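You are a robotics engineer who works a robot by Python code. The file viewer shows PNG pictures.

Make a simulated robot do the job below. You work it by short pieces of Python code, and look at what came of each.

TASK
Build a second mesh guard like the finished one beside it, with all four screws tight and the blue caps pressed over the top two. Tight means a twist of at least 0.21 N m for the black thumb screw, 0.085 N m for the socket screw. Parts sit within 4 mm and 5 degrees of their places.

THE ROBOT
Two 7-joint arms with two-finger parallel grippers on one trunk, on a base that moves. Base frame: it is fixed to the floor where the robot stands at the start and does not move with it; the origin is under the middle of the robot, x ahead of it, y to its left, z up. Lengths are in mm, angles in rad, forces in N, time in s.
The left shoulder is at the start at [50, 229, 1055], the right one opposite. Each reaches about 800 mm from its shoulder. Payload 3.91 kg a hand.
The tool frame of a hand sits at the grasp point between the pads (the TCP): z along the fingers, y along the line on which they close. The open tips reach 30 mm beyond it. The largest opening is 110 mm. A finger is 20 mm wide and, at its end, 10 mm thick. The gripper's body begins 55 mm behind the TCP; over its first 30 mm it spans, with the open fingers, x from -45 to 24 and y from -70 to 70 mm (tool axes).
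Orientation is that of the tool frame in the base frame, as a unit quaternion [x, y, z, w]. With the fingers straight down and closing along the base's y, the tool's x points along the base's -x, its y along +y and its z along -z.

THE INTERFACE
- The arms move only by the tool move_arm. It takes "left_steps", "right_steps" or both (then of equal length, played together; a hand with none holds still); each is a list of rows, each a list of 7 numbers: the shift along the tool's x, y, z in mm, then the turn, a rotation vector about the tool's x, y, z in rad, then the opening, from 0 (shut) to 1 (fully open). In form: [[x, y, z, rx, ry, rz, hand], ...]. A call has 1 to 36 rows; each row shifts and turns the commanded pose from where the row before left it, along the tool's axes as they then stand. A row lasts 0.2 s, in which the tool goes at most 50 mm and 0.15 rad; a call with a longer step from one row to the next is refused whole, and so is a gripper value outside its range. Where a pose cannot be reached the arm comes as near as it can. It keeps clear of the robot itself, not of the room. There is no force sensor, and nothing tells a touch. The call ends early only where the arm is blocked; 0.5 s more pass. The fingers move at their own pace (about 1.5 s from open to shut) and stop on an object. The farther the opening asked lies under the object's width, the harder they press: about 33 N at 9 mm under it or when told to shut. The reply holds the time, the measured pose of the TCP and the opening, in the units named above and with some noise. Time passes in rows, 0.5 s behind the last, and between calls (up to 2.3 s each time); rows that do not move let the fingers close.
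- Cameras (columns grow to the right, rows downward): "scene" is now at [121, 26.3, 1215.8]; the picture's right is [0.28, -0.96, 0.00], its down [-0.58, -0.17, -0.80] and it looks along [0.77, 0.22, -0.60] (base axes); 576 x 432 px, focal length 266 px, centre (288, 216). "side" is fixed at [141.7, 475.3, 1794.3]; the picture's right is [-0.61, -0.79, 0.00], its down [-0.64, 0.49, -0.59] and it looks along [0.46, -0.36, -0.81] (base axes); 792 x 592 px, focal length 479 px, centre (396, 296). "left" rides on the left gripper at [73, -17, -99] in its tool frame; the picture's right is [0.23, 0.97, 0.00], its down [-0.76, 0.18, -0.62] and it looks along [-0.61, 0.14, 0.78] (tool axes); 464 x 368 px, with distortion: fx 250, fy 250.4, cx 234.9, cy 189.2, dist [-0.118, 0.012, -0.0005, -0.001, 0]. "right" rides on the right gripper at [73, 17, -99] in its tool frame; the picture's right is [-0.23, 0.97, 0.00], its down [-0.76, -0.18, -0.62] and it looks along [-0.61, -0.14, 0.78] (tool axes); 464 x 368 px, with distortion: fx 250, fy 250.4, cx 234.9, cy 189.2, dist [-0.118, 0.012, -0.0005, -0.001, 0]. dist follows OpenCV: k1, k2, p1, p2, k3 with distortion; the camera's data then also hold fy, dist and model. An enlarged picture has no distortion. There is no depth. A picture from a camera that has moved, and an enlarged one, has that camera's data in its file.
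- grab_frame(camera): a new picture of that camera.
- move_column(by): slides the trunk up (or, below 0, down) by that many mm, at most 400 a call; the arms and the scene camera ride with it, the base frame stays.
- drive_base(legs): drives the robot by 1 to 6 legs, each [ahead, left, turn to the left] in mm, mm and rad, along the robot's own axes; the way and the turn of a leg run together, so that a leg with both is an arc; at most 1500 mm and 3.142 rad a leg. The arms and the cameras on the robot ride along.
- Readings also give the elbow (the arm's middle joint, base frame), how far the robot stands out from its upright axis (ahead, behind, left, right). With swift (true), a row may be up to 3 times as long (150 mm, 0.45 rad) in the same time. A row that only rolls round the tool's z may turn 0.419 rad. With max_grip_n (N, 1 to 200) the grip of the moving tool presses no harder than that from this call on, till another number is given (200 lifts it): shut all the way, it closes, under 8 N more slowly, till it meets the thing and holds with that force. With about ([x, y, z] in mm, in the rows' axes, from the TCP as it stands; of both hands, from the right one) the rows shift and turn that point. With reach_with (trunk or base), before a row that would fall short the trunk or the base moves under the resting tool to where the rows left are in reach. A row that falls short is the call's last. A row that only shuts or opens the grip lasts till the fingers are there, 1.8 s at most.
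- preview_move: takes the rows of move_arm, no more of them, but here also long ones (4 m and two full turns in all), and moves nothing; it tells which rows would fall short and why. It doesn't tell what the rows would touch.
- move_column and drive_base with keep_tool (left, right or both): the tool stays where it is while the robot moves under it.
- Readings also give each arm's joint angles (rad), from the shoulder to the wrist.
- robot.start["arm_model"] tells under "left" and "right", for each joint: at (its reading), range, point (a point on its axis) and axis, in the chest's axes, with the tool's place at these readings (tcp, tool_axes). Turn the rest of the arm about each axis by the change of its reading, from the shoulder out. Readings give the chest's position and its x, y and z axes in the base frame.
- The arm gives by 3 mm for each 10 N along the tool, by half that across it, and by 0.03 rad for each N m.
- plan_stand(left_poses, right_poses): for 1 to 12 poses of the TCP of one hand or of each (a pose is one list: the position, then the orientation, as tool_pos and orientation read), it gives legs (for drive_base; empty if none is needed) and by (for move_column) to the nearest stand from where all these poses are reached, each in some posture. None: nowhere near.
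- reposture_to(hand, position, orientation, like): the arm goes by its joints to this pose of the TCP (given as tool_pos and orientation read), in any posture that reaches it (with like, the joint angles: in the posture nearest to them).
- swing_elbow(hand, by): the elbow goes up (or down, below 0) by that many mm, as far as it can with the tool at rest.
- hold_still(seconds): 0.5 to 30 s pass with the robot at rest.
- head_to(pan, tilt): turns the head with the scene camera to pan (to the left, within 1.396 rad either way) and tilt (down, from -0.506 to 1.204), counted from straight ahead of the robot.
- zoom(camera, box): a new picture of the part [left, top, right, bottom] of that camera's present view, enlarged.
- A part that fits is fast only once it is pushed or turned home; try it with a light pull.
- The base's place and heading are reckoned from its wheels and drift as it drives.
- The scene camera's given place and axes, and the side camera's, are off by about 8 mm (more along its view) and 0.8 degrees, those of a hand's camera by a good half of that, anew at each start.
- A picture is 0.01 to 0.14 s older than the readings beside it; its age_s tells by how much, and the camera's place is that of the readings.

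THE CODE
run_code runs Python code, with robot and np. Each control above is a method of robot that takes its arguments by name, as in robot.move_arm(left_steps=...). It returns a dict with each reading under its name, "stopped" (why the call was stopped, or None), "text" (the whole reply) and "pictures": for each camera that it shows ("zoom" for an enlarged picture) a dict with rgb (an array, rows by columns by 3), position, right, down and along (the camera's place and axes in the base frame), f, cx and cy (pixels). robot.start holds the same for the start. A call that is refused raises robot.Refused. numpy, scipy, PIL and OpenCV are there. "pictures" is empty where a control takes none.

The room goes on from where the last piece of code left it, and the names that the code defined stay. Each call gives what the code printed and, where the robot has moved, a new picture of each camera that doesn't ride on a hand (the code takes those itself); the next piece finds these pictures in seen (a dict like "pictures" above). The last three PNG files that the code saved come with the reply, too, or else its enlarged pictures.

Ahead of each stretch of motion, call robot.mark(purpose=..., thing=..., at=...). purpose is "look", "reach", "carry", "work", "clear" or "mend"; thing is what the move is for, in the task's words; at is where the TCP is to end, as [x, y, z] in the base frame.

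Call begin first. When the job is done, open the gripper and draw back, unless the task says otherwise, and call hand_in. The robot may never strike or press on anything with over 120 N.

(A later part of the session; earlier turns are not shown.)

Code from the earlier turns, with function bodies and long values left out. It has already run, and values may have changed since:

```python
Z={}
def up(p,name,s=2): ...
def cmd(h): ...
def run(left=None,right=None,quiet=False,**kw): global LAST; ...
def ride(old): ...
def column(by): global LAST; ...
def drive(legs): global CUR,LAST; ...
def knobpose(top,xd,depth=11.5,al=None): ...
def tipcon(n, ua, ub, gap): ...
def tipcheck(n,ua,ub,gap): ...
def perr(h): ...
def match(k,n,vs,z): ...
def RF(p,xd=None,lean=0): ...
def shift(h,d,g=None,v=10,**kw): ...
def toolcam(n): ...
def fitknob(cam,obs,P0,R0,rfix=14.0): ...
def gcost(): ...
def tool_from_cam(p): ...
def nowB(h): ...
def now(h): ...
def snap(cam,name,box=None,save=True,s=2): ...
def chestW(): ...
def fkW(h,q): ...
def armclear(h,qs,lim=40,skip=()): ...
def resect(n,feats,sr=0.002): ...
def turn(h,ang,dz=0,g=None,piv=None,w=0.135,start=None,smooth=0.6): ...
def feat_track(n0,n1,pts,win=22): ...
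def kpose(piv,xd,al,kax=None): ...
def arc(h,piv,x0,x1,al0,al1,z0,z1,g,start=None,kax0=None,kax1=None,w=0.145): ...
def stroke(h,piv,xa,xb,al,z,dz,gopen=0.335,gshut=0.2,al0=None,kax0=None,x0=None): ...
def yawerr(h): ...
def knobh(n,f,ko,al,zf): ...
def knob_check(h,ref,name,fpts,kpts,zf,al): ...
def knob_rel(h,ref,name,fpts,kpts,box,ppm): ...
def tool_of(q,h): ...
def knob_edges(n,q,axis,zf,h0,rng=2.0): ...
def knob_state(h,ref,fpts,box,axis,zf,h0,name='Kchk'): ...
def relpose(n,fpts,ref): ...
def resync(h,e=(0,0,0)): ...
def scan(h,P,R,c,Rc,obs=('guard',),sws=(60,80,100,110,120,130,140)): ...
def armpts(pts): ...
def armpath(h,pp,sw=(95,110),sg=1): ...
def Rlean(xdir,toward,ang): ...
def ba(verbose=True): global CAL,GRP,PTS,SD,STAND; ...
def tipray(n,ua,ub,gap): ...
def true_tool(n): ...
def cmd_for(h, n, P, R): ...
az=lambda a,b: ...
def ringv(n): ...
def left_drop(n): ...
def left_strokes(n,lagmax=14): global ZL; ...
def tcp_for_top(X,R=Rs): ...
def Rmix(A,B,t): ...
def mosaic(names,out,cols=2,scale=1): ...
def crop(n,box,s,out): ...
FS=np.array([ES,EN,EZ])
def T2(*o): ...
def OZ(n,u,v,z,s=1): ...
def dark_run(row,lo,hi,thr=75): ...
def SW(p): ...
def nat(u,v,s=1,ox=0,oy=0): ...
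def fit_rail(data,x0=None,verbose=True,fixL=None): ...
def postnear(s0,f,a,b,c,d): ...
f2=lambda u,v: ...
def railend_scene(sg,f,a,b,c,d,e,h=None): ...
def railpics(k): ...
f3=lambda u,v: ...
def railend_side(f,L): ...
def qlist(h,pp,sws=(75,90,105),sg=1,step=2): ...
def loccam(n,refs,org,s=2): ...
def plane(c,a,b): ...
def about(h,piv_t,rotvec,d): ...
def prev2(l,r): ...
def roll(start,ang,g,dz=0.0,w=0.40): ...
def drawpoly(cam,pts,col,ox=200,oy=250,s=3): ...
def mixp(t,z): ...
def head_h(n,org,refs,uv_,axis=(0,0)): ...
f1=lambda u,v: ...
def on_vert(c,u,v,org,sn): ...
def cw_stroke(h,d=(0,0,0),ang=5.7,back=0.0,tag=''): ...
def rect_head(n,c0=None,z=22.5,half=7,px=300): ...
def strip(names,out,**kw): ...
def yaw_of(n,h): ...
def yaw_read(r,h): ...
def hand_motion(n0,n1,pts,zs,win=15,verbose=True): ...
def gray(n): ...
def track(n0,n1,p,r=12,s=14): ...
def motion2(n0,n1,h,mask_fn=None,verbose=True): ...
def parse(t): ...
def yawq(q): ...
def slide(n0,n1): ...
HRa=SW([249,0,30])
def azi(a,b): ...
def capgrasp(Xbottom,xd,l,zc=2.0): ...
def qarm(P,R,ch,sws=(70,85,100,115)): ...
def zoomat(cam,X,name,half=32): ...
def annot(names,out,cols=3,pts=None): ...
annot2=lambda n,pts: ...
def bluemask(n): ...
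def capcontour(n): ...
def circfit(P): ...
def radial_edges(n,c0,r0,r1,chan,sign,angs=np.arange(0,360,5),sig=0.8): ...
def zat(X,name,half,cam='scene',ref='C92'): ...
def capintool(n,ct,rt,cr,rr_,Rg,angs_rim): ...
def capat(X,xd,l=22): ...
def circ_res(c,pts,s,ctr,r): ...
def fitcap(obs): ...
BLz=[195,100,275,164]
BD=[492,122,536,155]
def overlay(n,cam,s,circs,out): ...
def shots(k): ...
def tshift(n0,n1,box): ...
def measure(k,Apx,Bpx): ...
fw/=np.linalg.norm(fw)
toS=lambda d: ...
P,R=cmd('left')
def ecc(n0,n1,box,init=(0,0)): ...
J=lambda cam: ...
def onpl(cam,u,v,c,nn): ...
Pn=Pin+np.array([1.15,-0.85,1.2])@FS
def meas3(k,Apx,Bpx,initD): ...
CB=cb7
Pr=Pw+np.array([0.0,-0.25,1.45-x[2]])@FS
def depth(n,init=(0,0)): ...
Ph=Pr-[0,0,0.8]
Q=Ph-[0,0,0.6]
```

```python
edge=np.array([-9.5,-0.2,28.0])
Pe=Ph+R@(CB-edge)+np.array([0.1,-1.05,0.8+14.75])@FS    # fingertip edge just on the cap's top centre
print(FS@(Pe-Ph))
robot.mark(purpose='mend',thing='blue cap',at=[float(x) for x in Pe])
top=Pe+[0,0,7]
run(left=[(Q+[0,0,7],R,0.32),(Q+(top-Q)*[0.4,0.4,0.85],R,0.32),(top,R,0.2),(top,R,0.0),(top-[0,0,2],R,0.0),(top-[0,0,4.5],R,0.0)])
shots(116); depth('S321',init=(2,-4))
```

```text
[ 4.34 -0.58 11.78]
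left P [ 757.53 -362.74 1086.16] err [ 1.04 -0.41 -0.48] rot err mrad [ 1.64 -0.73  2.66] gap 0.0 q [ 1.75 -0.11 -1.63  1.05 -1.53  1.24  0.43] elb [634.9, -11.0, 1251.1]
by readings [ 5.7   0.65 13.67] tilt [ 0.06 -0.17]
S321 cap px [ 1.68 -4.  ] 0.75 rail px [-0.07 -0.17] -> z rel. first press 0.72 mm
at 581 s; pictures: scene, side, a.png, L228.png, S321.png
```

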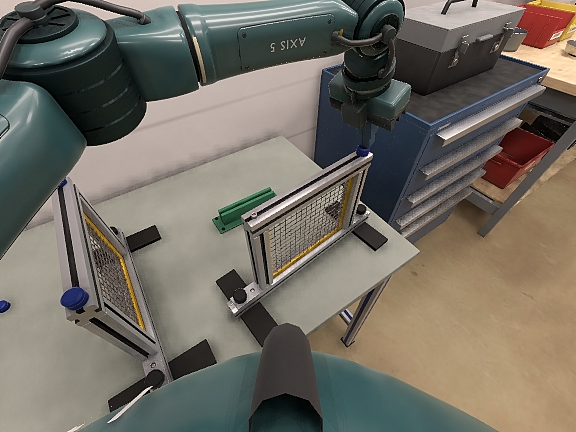

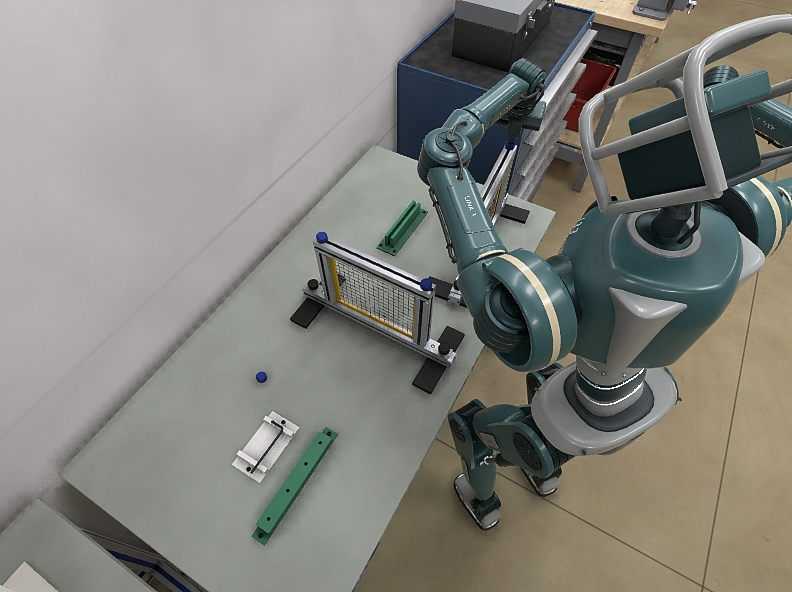

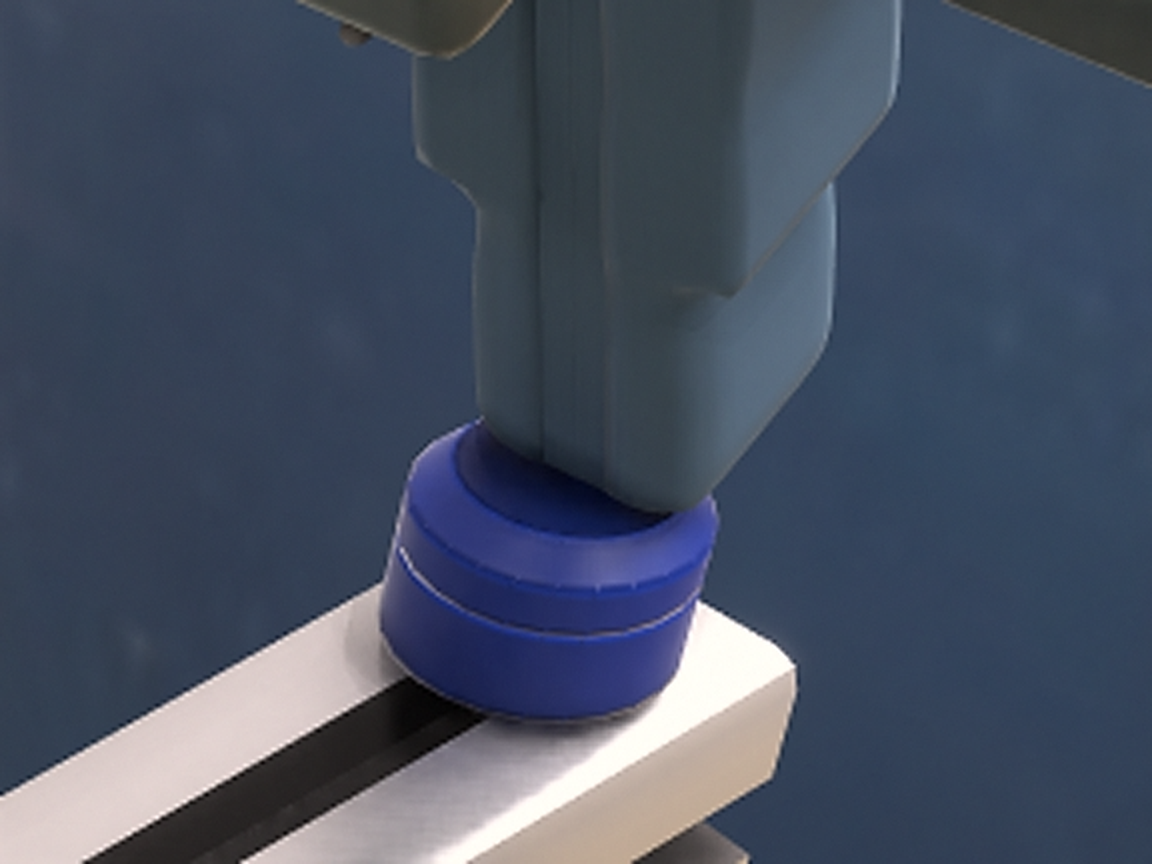

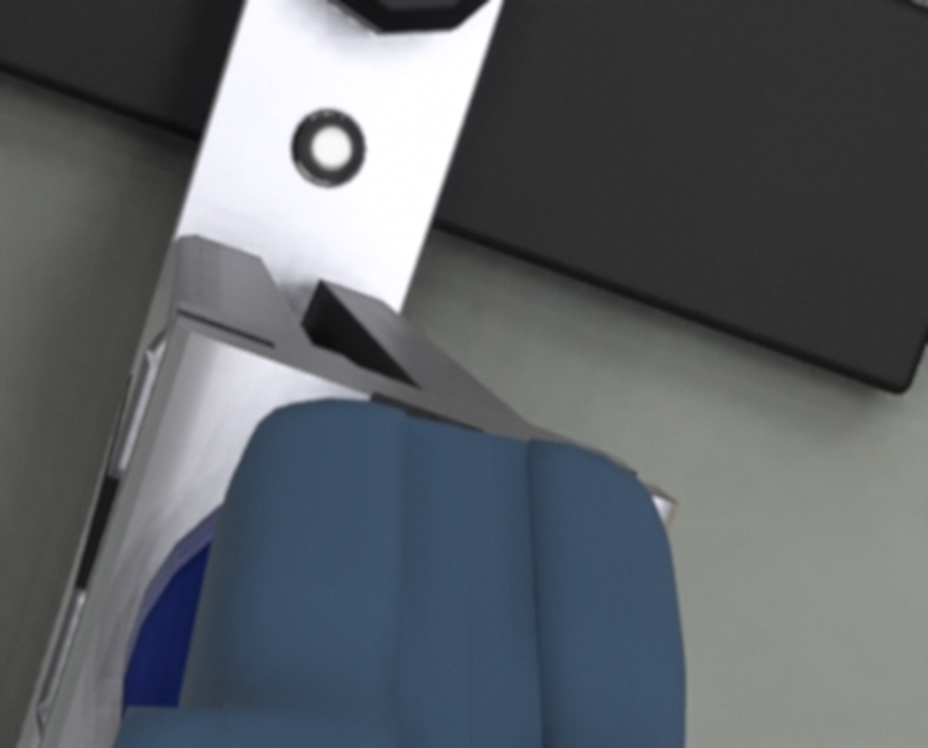

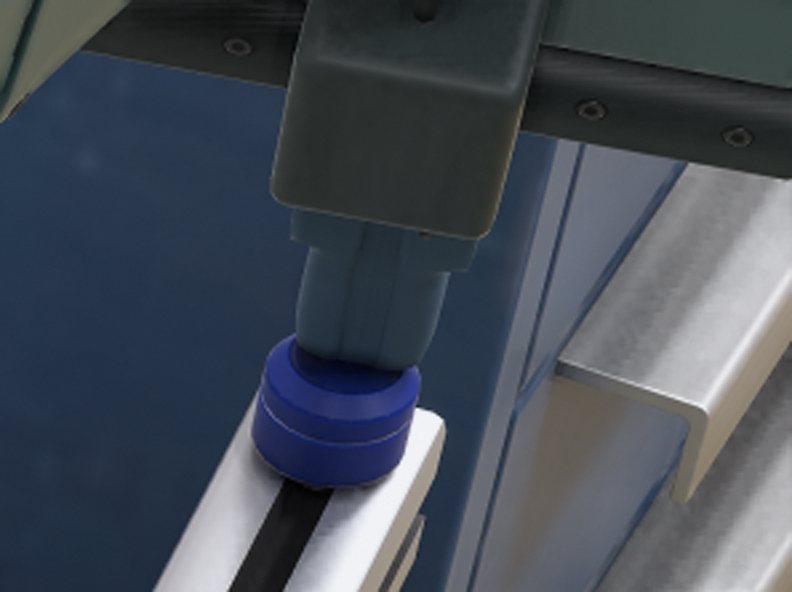

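```python
def depth(n,init=(0,-2)):
    d,m=ecc('S310',n,(262,420,400,478),init=init); r,m2=ecc('S308',n,(380,505,432,585)); print(n,'cap px',d,m,'rail px',r,'-> z rel. loose rest %.2f mm'%(-(d[1]-r[1])/5.32))
for n in ['S307','S308','S309','S311','S317','S318','S319','S320','S321']: depth(n,init=(0,2))
P0=cmd('left')[0].copy()
robot.mark(purpose='work',thing='blue cap',at=[float(x) for x in P0-[0,0,2]])
def press_to(ds,name):
    run(left=[(P0+fw*0.19*max(0,d-1)-[0,0,d],R,0.0) for d in ds],quiet=True)
    snap('side',name,BD,save=False); depth(name,init=(0,2)); print('   cmd',ds[-1],'hand',ecc('S321',name,(565,90,615,130),init=(-2,6)),'err',now('left')[0]-cmd('left')[0])
press_to([1.2,2.3,2.3],'S330')
press_to([3.5,4.5,4.5],'S331')
mosaic(['S330','S331'],'m.png',2)
```

```text
S307 cap px [-2.14  1.94] 0.8 rail px [0.03 0.06] -> z rel. loose rest -0.35 mm
S308 cap px [-2.3  3.3] 0.78 rail px [0. 0.] -> z rel. loose rest -0.62 mm
S309 cap px [-2.36  3.14] 0.79 rail px [-0.03 -0.09] -> z rel. loose rest -0.61 mm
S311 cap px [-0.05 -0.16] 0.94 rail px [0.01 0.03] -> z rel. loose rest 0.04 mm
S317 cap px [-1.11  3.95] 0.79 rail px [-0.05 -0.12] -> z rel. loose rest -0.77 mm
S318 cap px [-1.21  3.87] 0.8 rail px [-0.05 -0.12] -> z rel. loose rest -0.75 mm
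S319 cap px [-1.3   3.71] 0.8 rail px [-0.08 -0.2 ] -> z rel. loose rest -0.73 mm
S320 cap px [ 0.62 -0.88] 0.91 rail px [-0.05 -0.13] -> z rel. loose rest 0.14 mm
S321 cap px [ 0.09 -0.3 ] 0.93 rail px [-0.07 -0.17] -> z rel. loose rest 0.02 mm
S330 cap px [0.23 1.52] 0.89 rail px [-0.07 -0.17] -> z rel. loose rest -0.32 mm
   cmd 2.3 hand (array([-0.41,  3.47], dtype=float32), 0.88) err [ 0.63 -0.13  1.47]
S331 cap px [-0.64  1.26] 0.89 rail px [-0.09 -0.2 ] -> z rel. loose rest -0.27 mm
   cmd 4.5 hand (array([-1.99,  4.63], dtype=float32), 0.89) err [-0.42 -0.36  4.78]
at 582 s; pictures: scene, side, m.png
```

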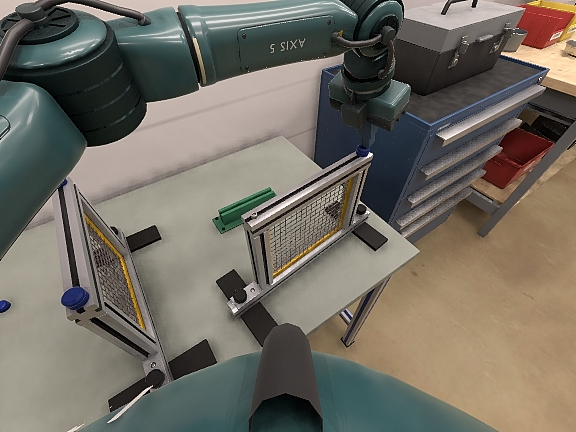

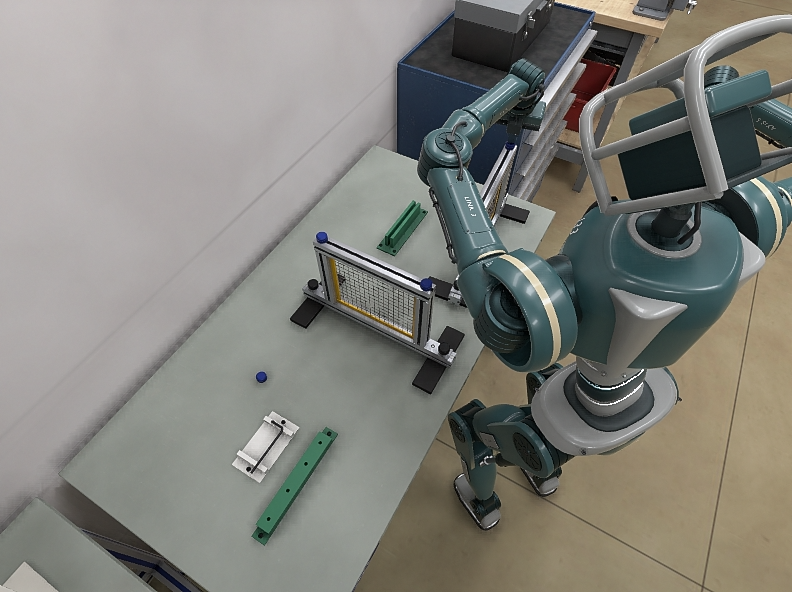

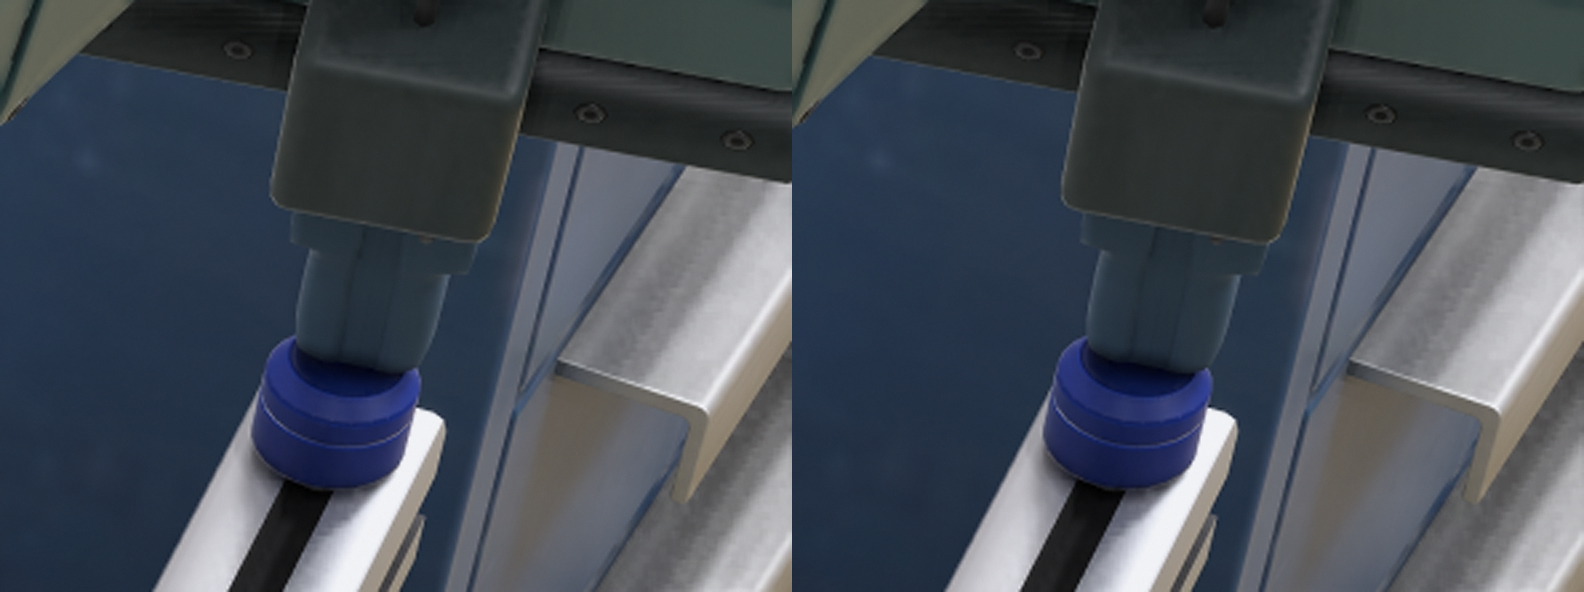

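```python
press_to([6.5,8.8,8.8],'S332')
press_to([11,13,13,13],'S333')
mosaic(['S332','S333'],'m.png',2)
```

```text
S332 cap px [-1.01  3.59] 0.89 rail px [-0.1  -0.24] -> z rel. loose rest -0.72 mm
   cmd 8.8 hand (array([-2.53,  8.5 ], dtype=float32), 0.91) err [-1.16  0.5   6.78]
S333 cap px [-1.11  3.89] 0.89 rail px [-0.1  -0.22] -> z rel. loose rest -0.77 mm
   cmd 13 hand (array([-3, 12]), 0.85) err [-2.33  1.72 10.98]
at 584 s; pictures: scene, side, m.png
```

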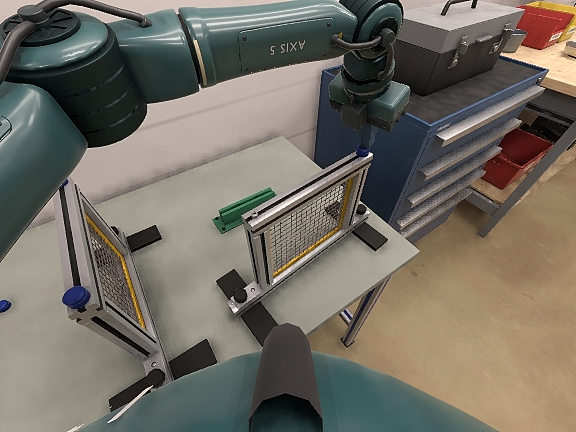

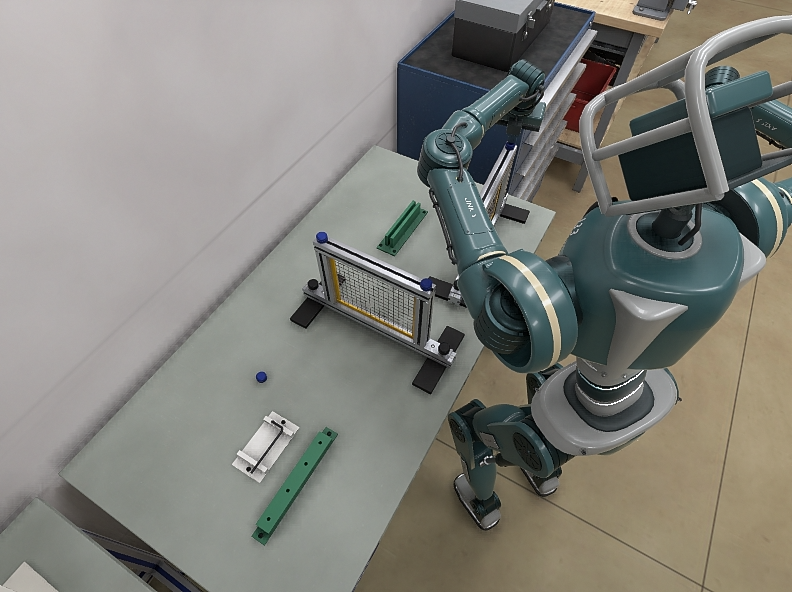

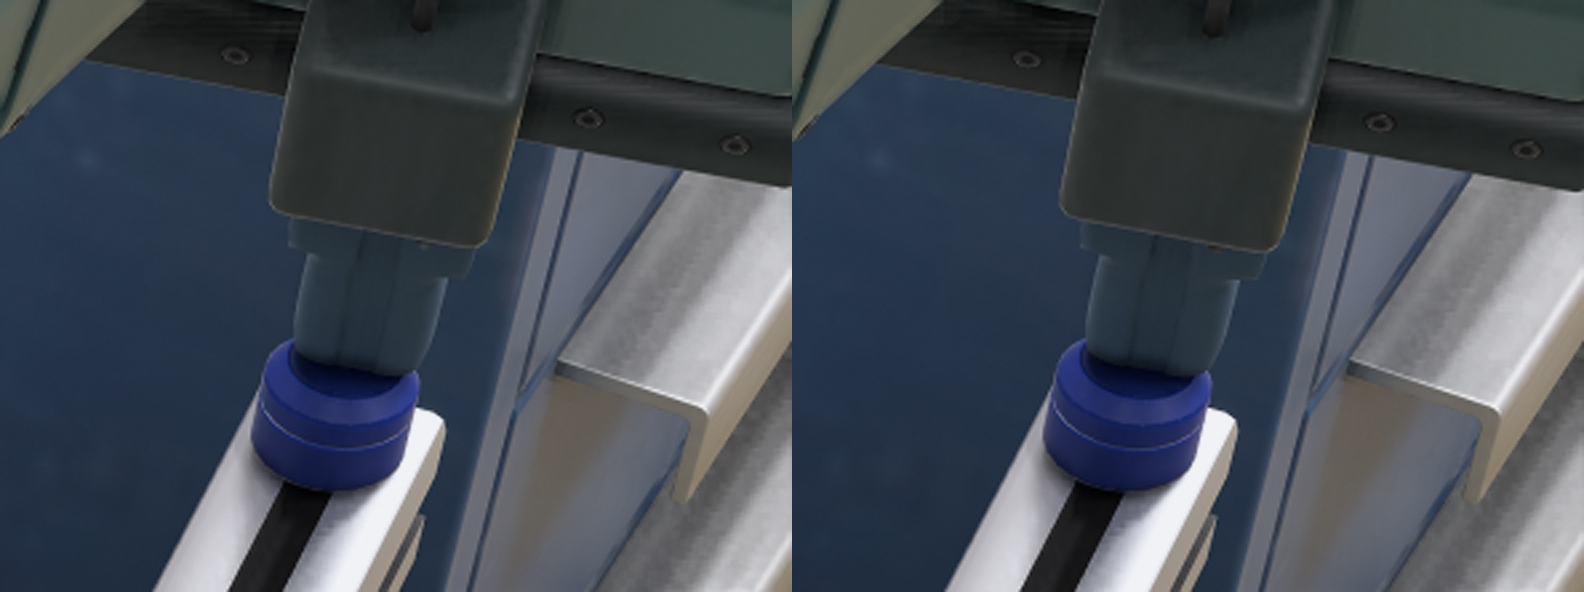

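```python
press_to([9,5,2.3,2.3],'S334')
press_to([1,0,-1.5,-3],'S335')
mosaic(['S334','S335'],'m.png',2)
```

```text
S334 cap px [-1.27  3.99] 0.89 rail px [-0.12 -0.28] -> z rel. loose rest -0.80 mm
   cmd 2.3 hand (array([-2.46,  4.99], dtype=float32), 0.92) err [ 0.15 -0.71  0.49]
S335 cap px [-0.5   0.36] 0.92 rail px [-0.11 -0.25] -> z rel. loose rest -0.11 mm
   cmd -3 hand (array([ 4, 12]), 0.32) err [ 1.44 -0.86  0.2 ]
at 586 s; pictures: scene, side, m.png
```

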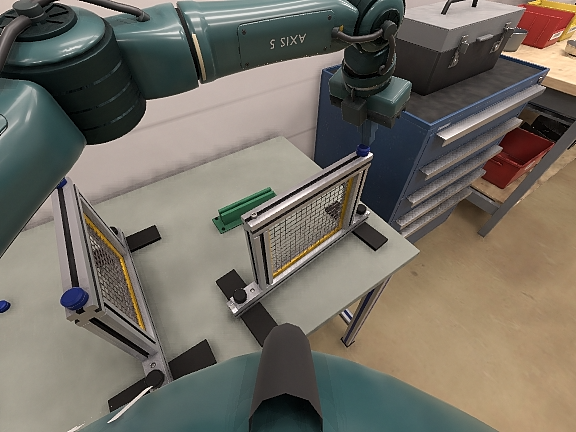

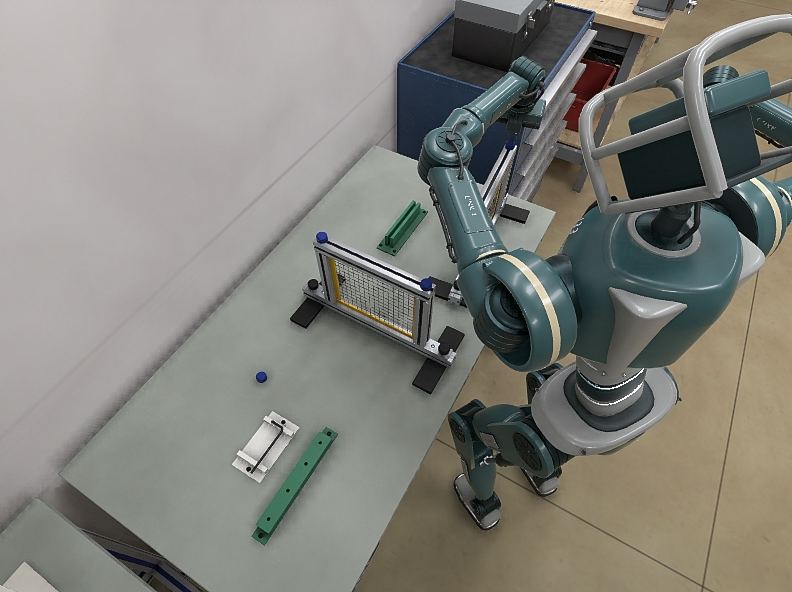

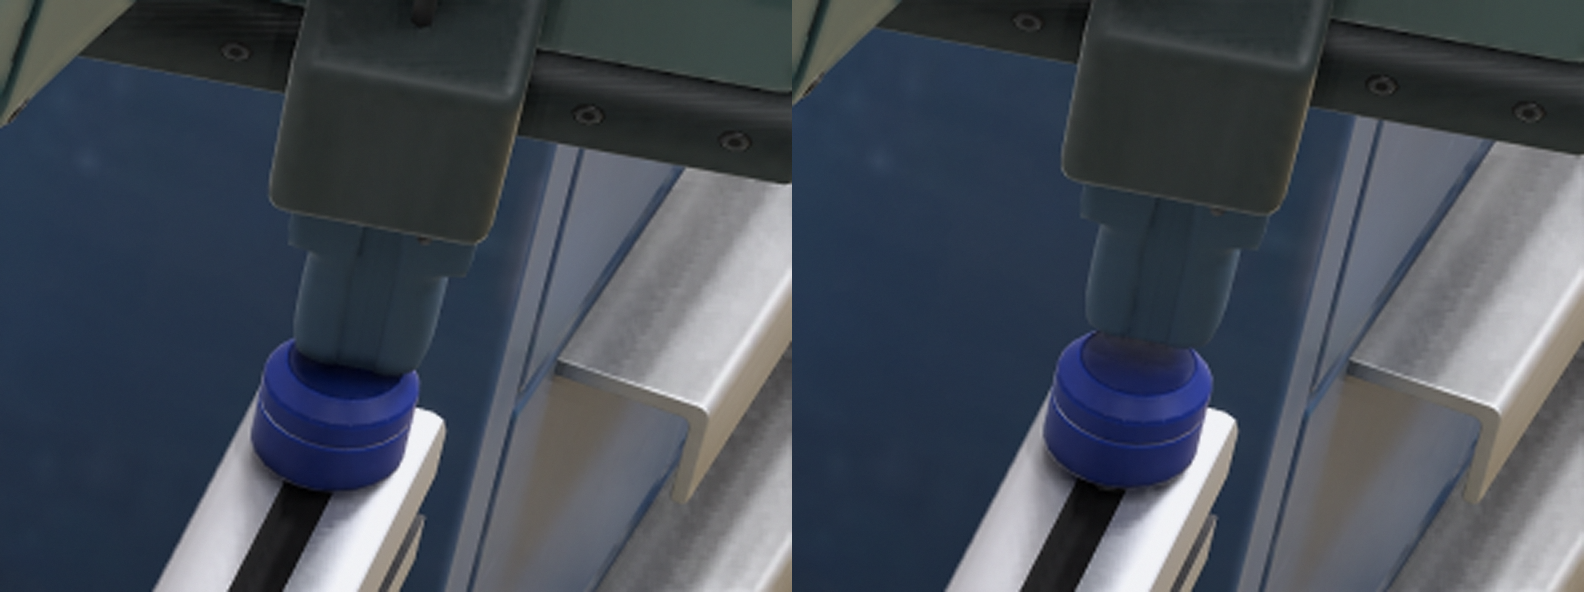

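```python
for i in range(3):
    LAST=robot.hold_still(seconds=0.5); n='S34%d'%i; snap('side',n,BD,save=False); depth(n,init=(0,0)); print('    vs S335',ecc('S335',n,(252,370,420,490)))
# tighter zoom on the cap
BD2=[500,138,522,154.5]
snap('side','S343',BD2)
snap('scene','C117',save=False); zat(HRa+[0,0,6],'C118',14,ref='C117'); up(Z['C118'],'a.png',2)
```

```text
S340 cap px [-0.49  0.37] 0.92 rail px [-0.11 -0.24] -> z rel. loose rest -0.11 mm
    vs S335 (array([-0.  ,  0.01], dtype=float32), 0.99)
S341 cap px [-0.49  0.35] 0.92 rail px [-0.11 -0.24] -> z rel. loose rest -0.11 mm
    vs S335 (array([ 0.01, -0.  ], dtype=float32), 0.99)
S342 cap px [-0.5   0.37] 0.92 rail px [-0.11 -0.24] -> z rel. loose rest -0.11 mm
    vs S335 (array([-0.  ,  0.01], dtype=float32), 0.99)
at 587 s; pictures: scene, side, S343.png, a.png
```

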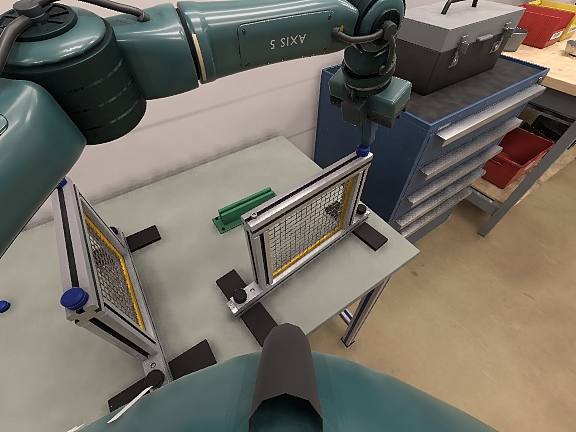

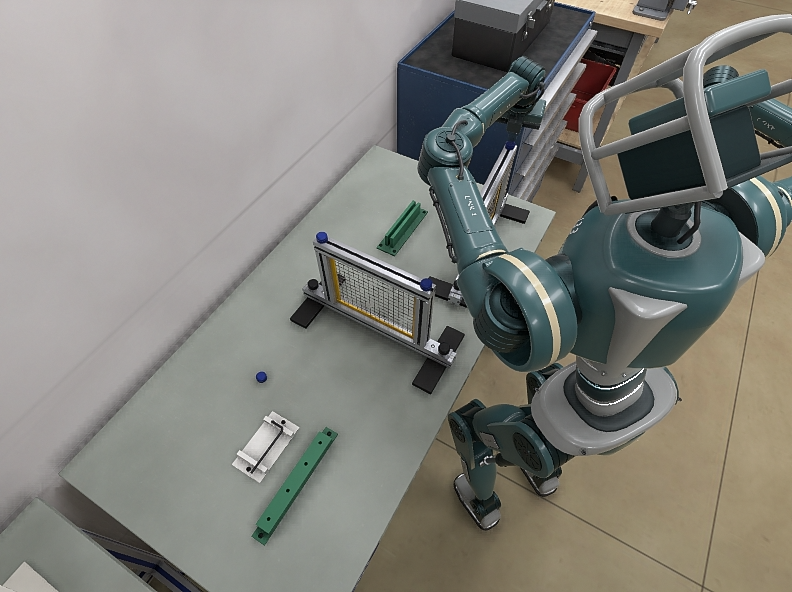

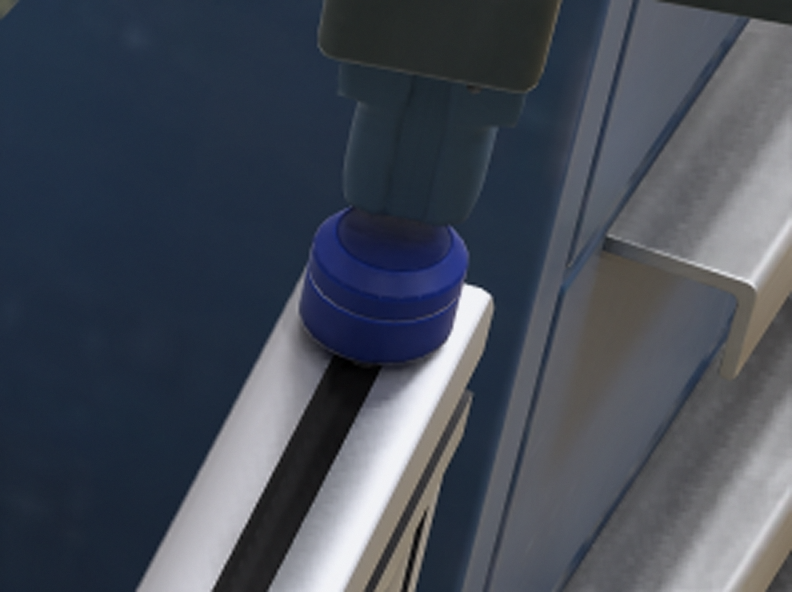

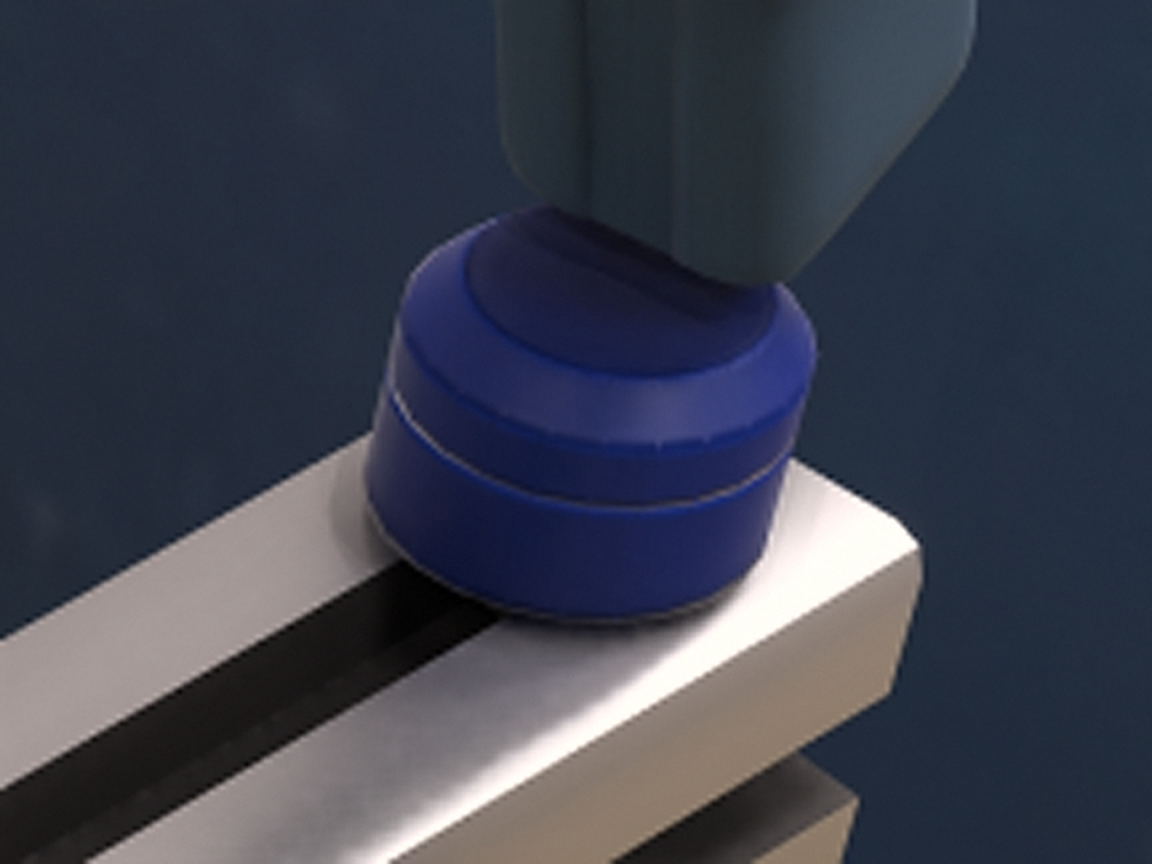

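```python
Pg=Pn+np.array([0,0.1,0.2])@FS
robot.mark(purpose='work',thing='blue cap',at=[float(x) for x in Pg])
Pc=cmd('left')[0]; a=Pg+[0,0,14]
run(left=[(Pc+(a-Pc)*0.4+[0,0,1],R,0.28),(a,R,0.28),(a,R,0.28),(Pg+[0,0,8],R,0.28),(Pg+[0,0,3],R,0.28),(Pg,R,0.28)])
shots(119); depth('S324',init=(0,0))
print('cap in left image vs centred grip',ecc('L221','L231',(130,258,290,330))[0]*2/21.4)
```

```text
left P [ 756.25 -359.56 1073.16] err [ 1.87 -1.48  0.7 ] rot err mrad [ 1.42 -0.78  2.69] gap 30.8 q [ 1.73 -0.09 -1.64  1.09 -1.55  1.22  0.45] elb [640.4, -4.0, 1242.5]
by readings [2.3  1.01 0.67] tilt [ 0.04 -0.17]
S324 cap px [-0.64  0.05] 0.91 rail px [-0.09 -0.21] -> z rel. loose rest -0.05 mm
cap in left image vs centred grip [ 0.12 -0.11]
at 589 s; pictures: scene, side, a.png, L231.png, S324.png
```

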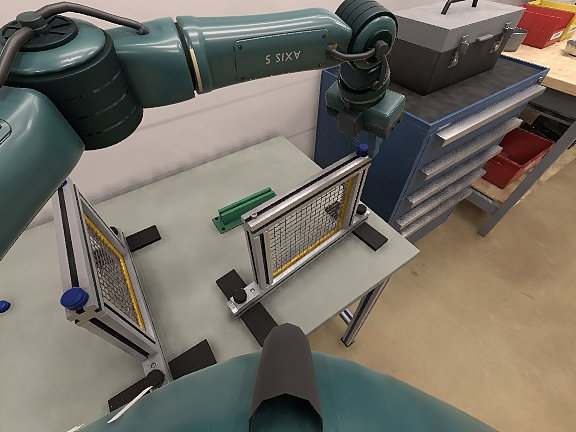

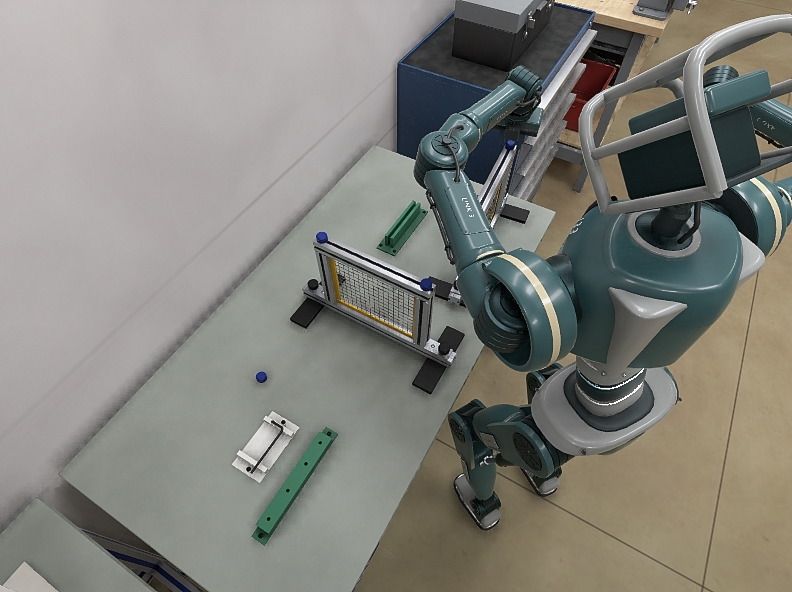

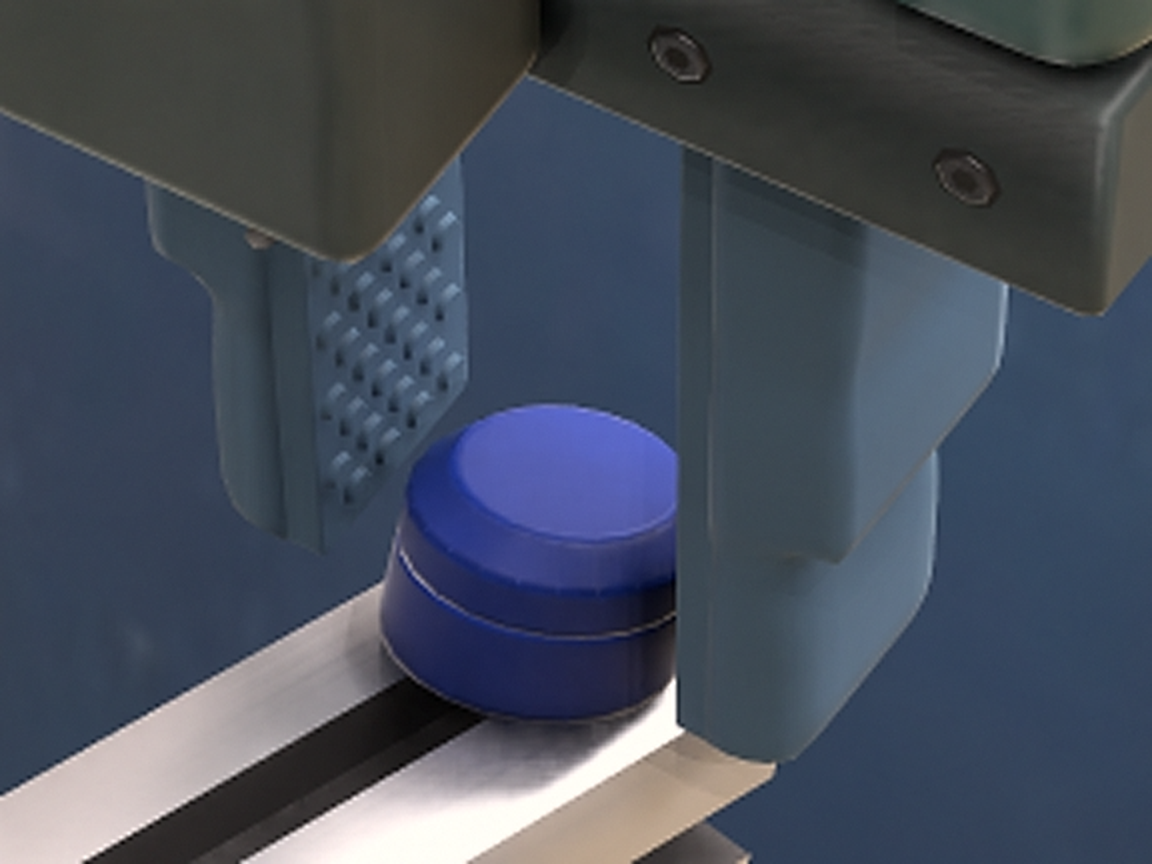

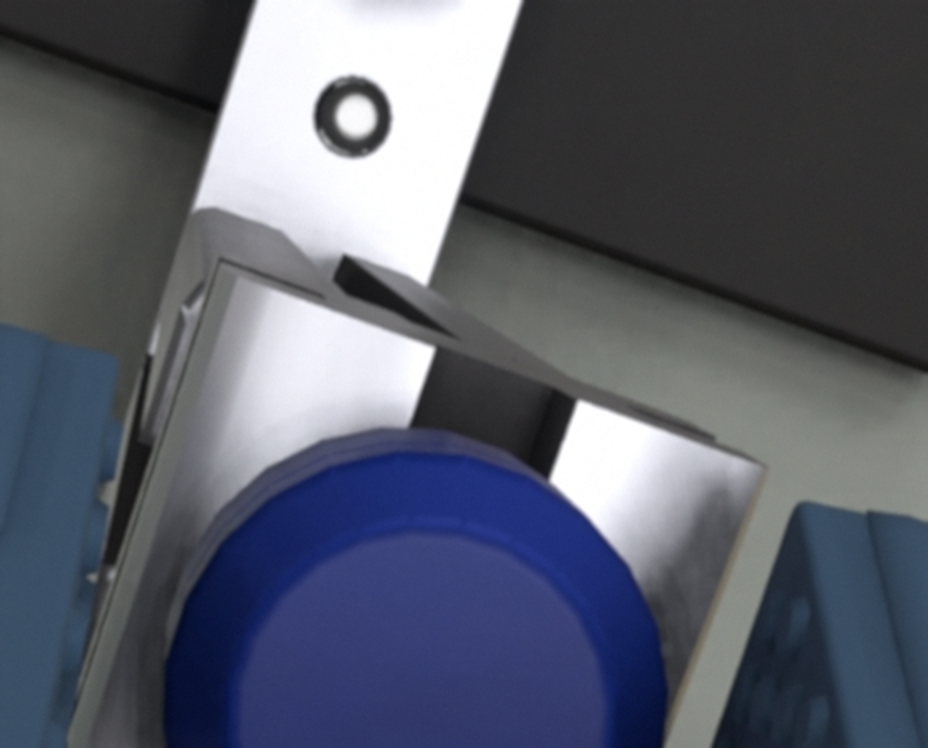

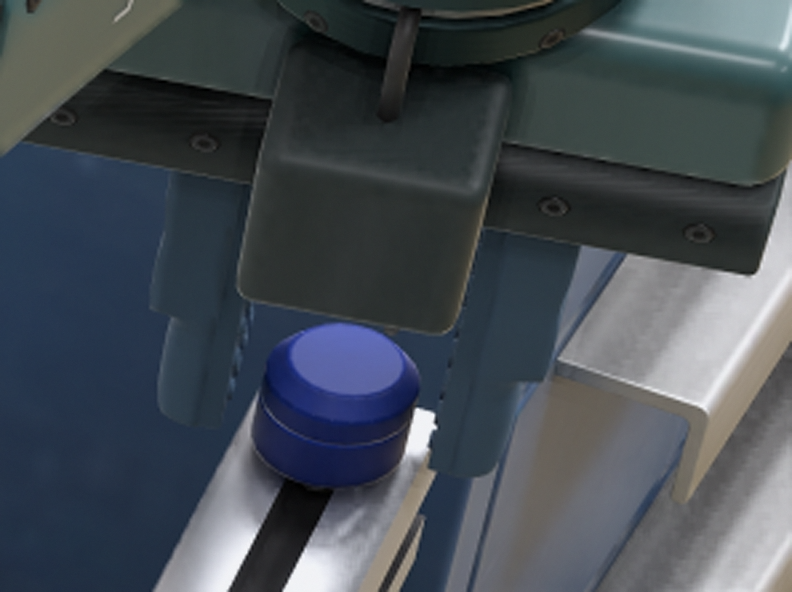

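```python
run(left=[(Pg,R,0.0)]*5,max_grip_n=6)
def chk(n):
    snap('side',n,BD,save=False); depth(n,init=(0,-2)); print('    hand',ecc('S324',n,(528,186,578,228),init=(0,-2)),'gap',LAST['left_finger_gap'])
chk('S350')
for i,d in enumerate((0.5,1.0)):
    run(left=[(Pg+[0,0,d]-fw*0.19*d,R,0.0)]*2,quiet=True); chk('S35%d'%(i+1))
mosaic(['S350','S352'],'m.png',2)
```

```text
left P [ 756.03 -359.66 1072.87] err [ 1.65 -1.58  0.41] rot err mrad [ 1.37 -0.57  2.63] gap 22.7 q [ 1.73 -0.09 -1.64  1.09 -1.55  1.22  0.45] elb [640.4, -4.0, 1242.5]
S350 cap px [-0.87  0.06] 0.86 rail px [-0.13 -0.31] -> z rel. loose rest -0.07 mm
    hand (array([0.74, 2.83], dtype=float32), 0.91) gap 22.7
S351 cap px [-0.91  0.06] 0.86 rail px [-0.14 -0.33] -> z rel. loose rest -0.07 mm
    hand (array([0.73, 2.82], dtype=float32), 0.91) gap 22.7
S352 cap px [-0.8  -0.01] 0.87 rail px [-0.14 -0.33] -> z rel. loose rest -0.06 mm
    hand (array([1.01, 2.15], dtype=float32), 0.91) gap 22.7
at 592 s; pictures: scene, side, m.png
```

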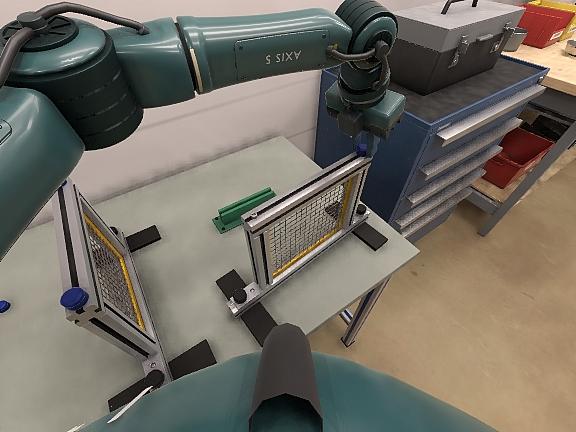

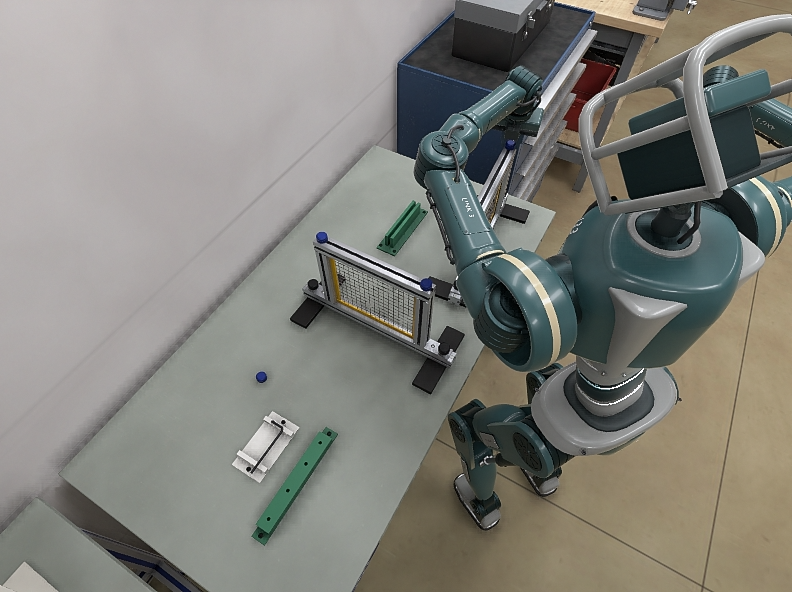

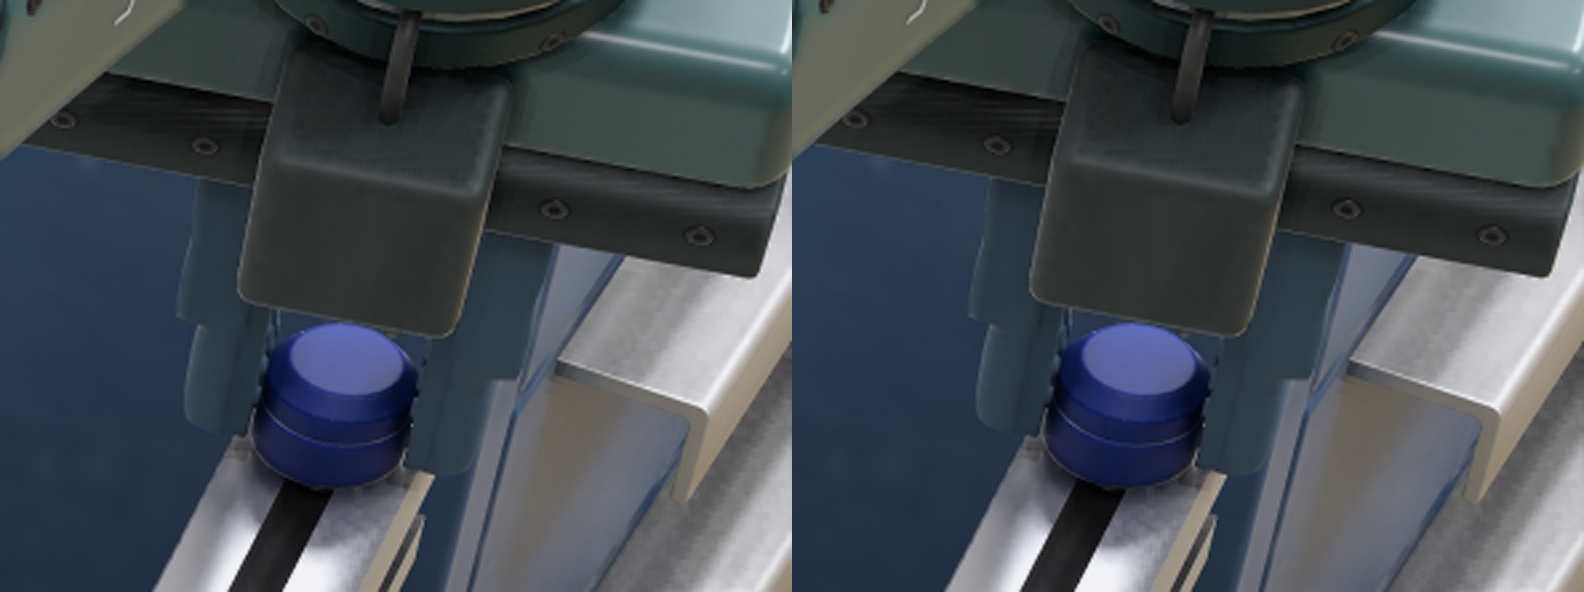

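```python
for i,d in enumerate((1.7,)):
    run(left=[(Pg+[0,0,d]-fw*0.19*d,R,0.0)]*3); chk('S35%d'%(i+3))
snap('left','L240',BLz); print(ecc('L231','L240',(130,258,290,330)),ecc('L231','L240',(150,30,205,85)))
```

```text
left P [ 755.95 -358.89 1071.95] err [ 1.75 -1.08 -2.21] rot err mrad [3.72 0.92 3.09] gap 22.7 q [ 1.73 -0.09 -1.64  1.09 -1.55  1.23  0.45] elb [640.4, -4.0, 1242.5]
S353 cap px [-0.73 -0.04] 0.86 rail px [-0.15 -0.37] -> z rel. loose rest -0.06 mm
    hand (array([1.23, 0.85], dtype=float32), 0.89) gap 22.7
(array([-2.12,  0.03], dtype=float32), 0.92) (array([-0.36, -2.92], dtype=float32), 0.98)
at 593 s; pictures: scene, side, L240.png
```

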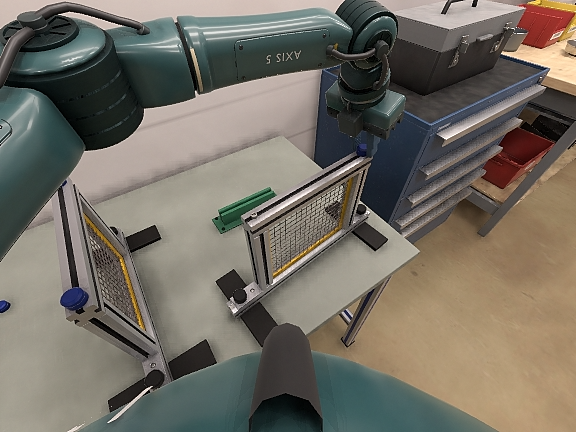

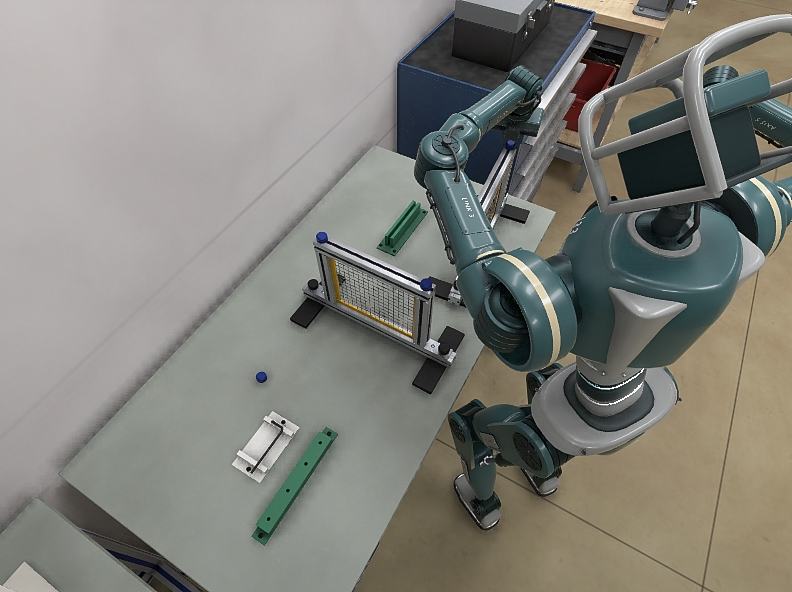

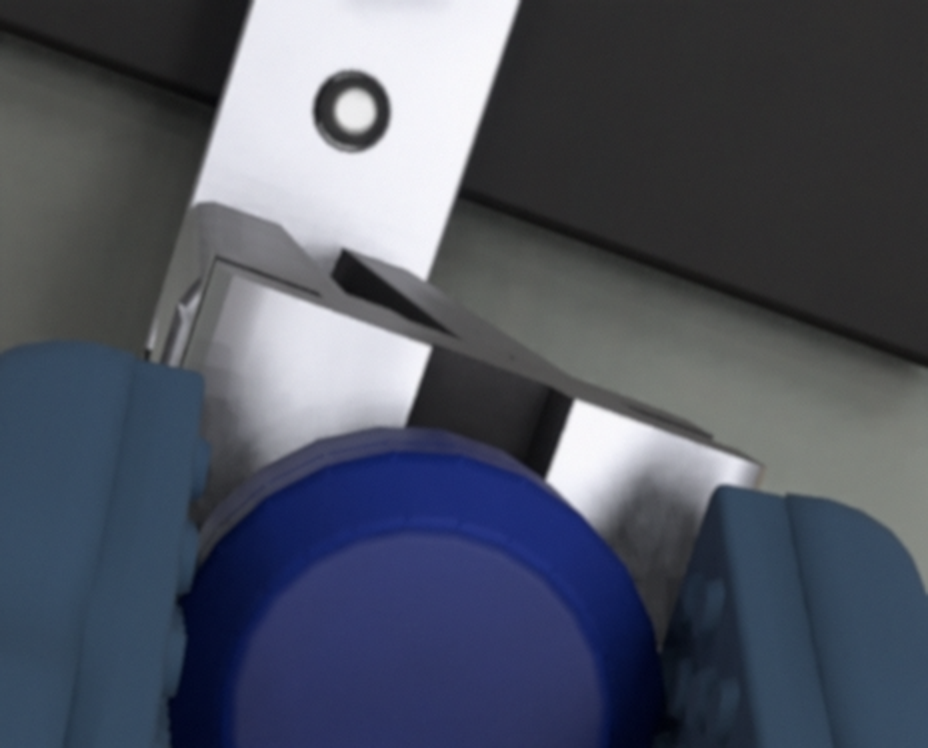

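```python
robot.mark(purpose='clear',thing='blue cap',at=[float(x) for x in Pg+[0,0,40]])
Q=Pg-[0,0,0.1]
run(left=[(Pg+[0,0,0.6],R,0.0),(Q,R,0.0),(Q,R,0.0),(Q,R,0.33),(Q,R,0.33),(Q,R,0.33)],max_grip_n=6)
chk('S354')
print(ecc('S324','S354',(252,325,420,490)))
```

```text
left P [ 755.94 -358.92 1072.01] err [ 1.55 -0.84 -0.35] rot err mrad [2.63 0.2  2.94] gap 35.8 q [ 1.73 -0.09 -1.64  1.09 -1.55  1.22  0.45] elb [640.4, -4.0, 1242.5]
S354 cap px [-0.5   0.12] 0.94 rail px [-0.11 -0.27] -> z rel. loose rest -0.07 mm
    hand (array([2.03, 1.03], dtype=float32), 0.89) gap 35.8
(array([-0.04,  0.03], dtype=float32), 0.95)
at 594 s; pictures: scene, side, 1142_zoom.png
```

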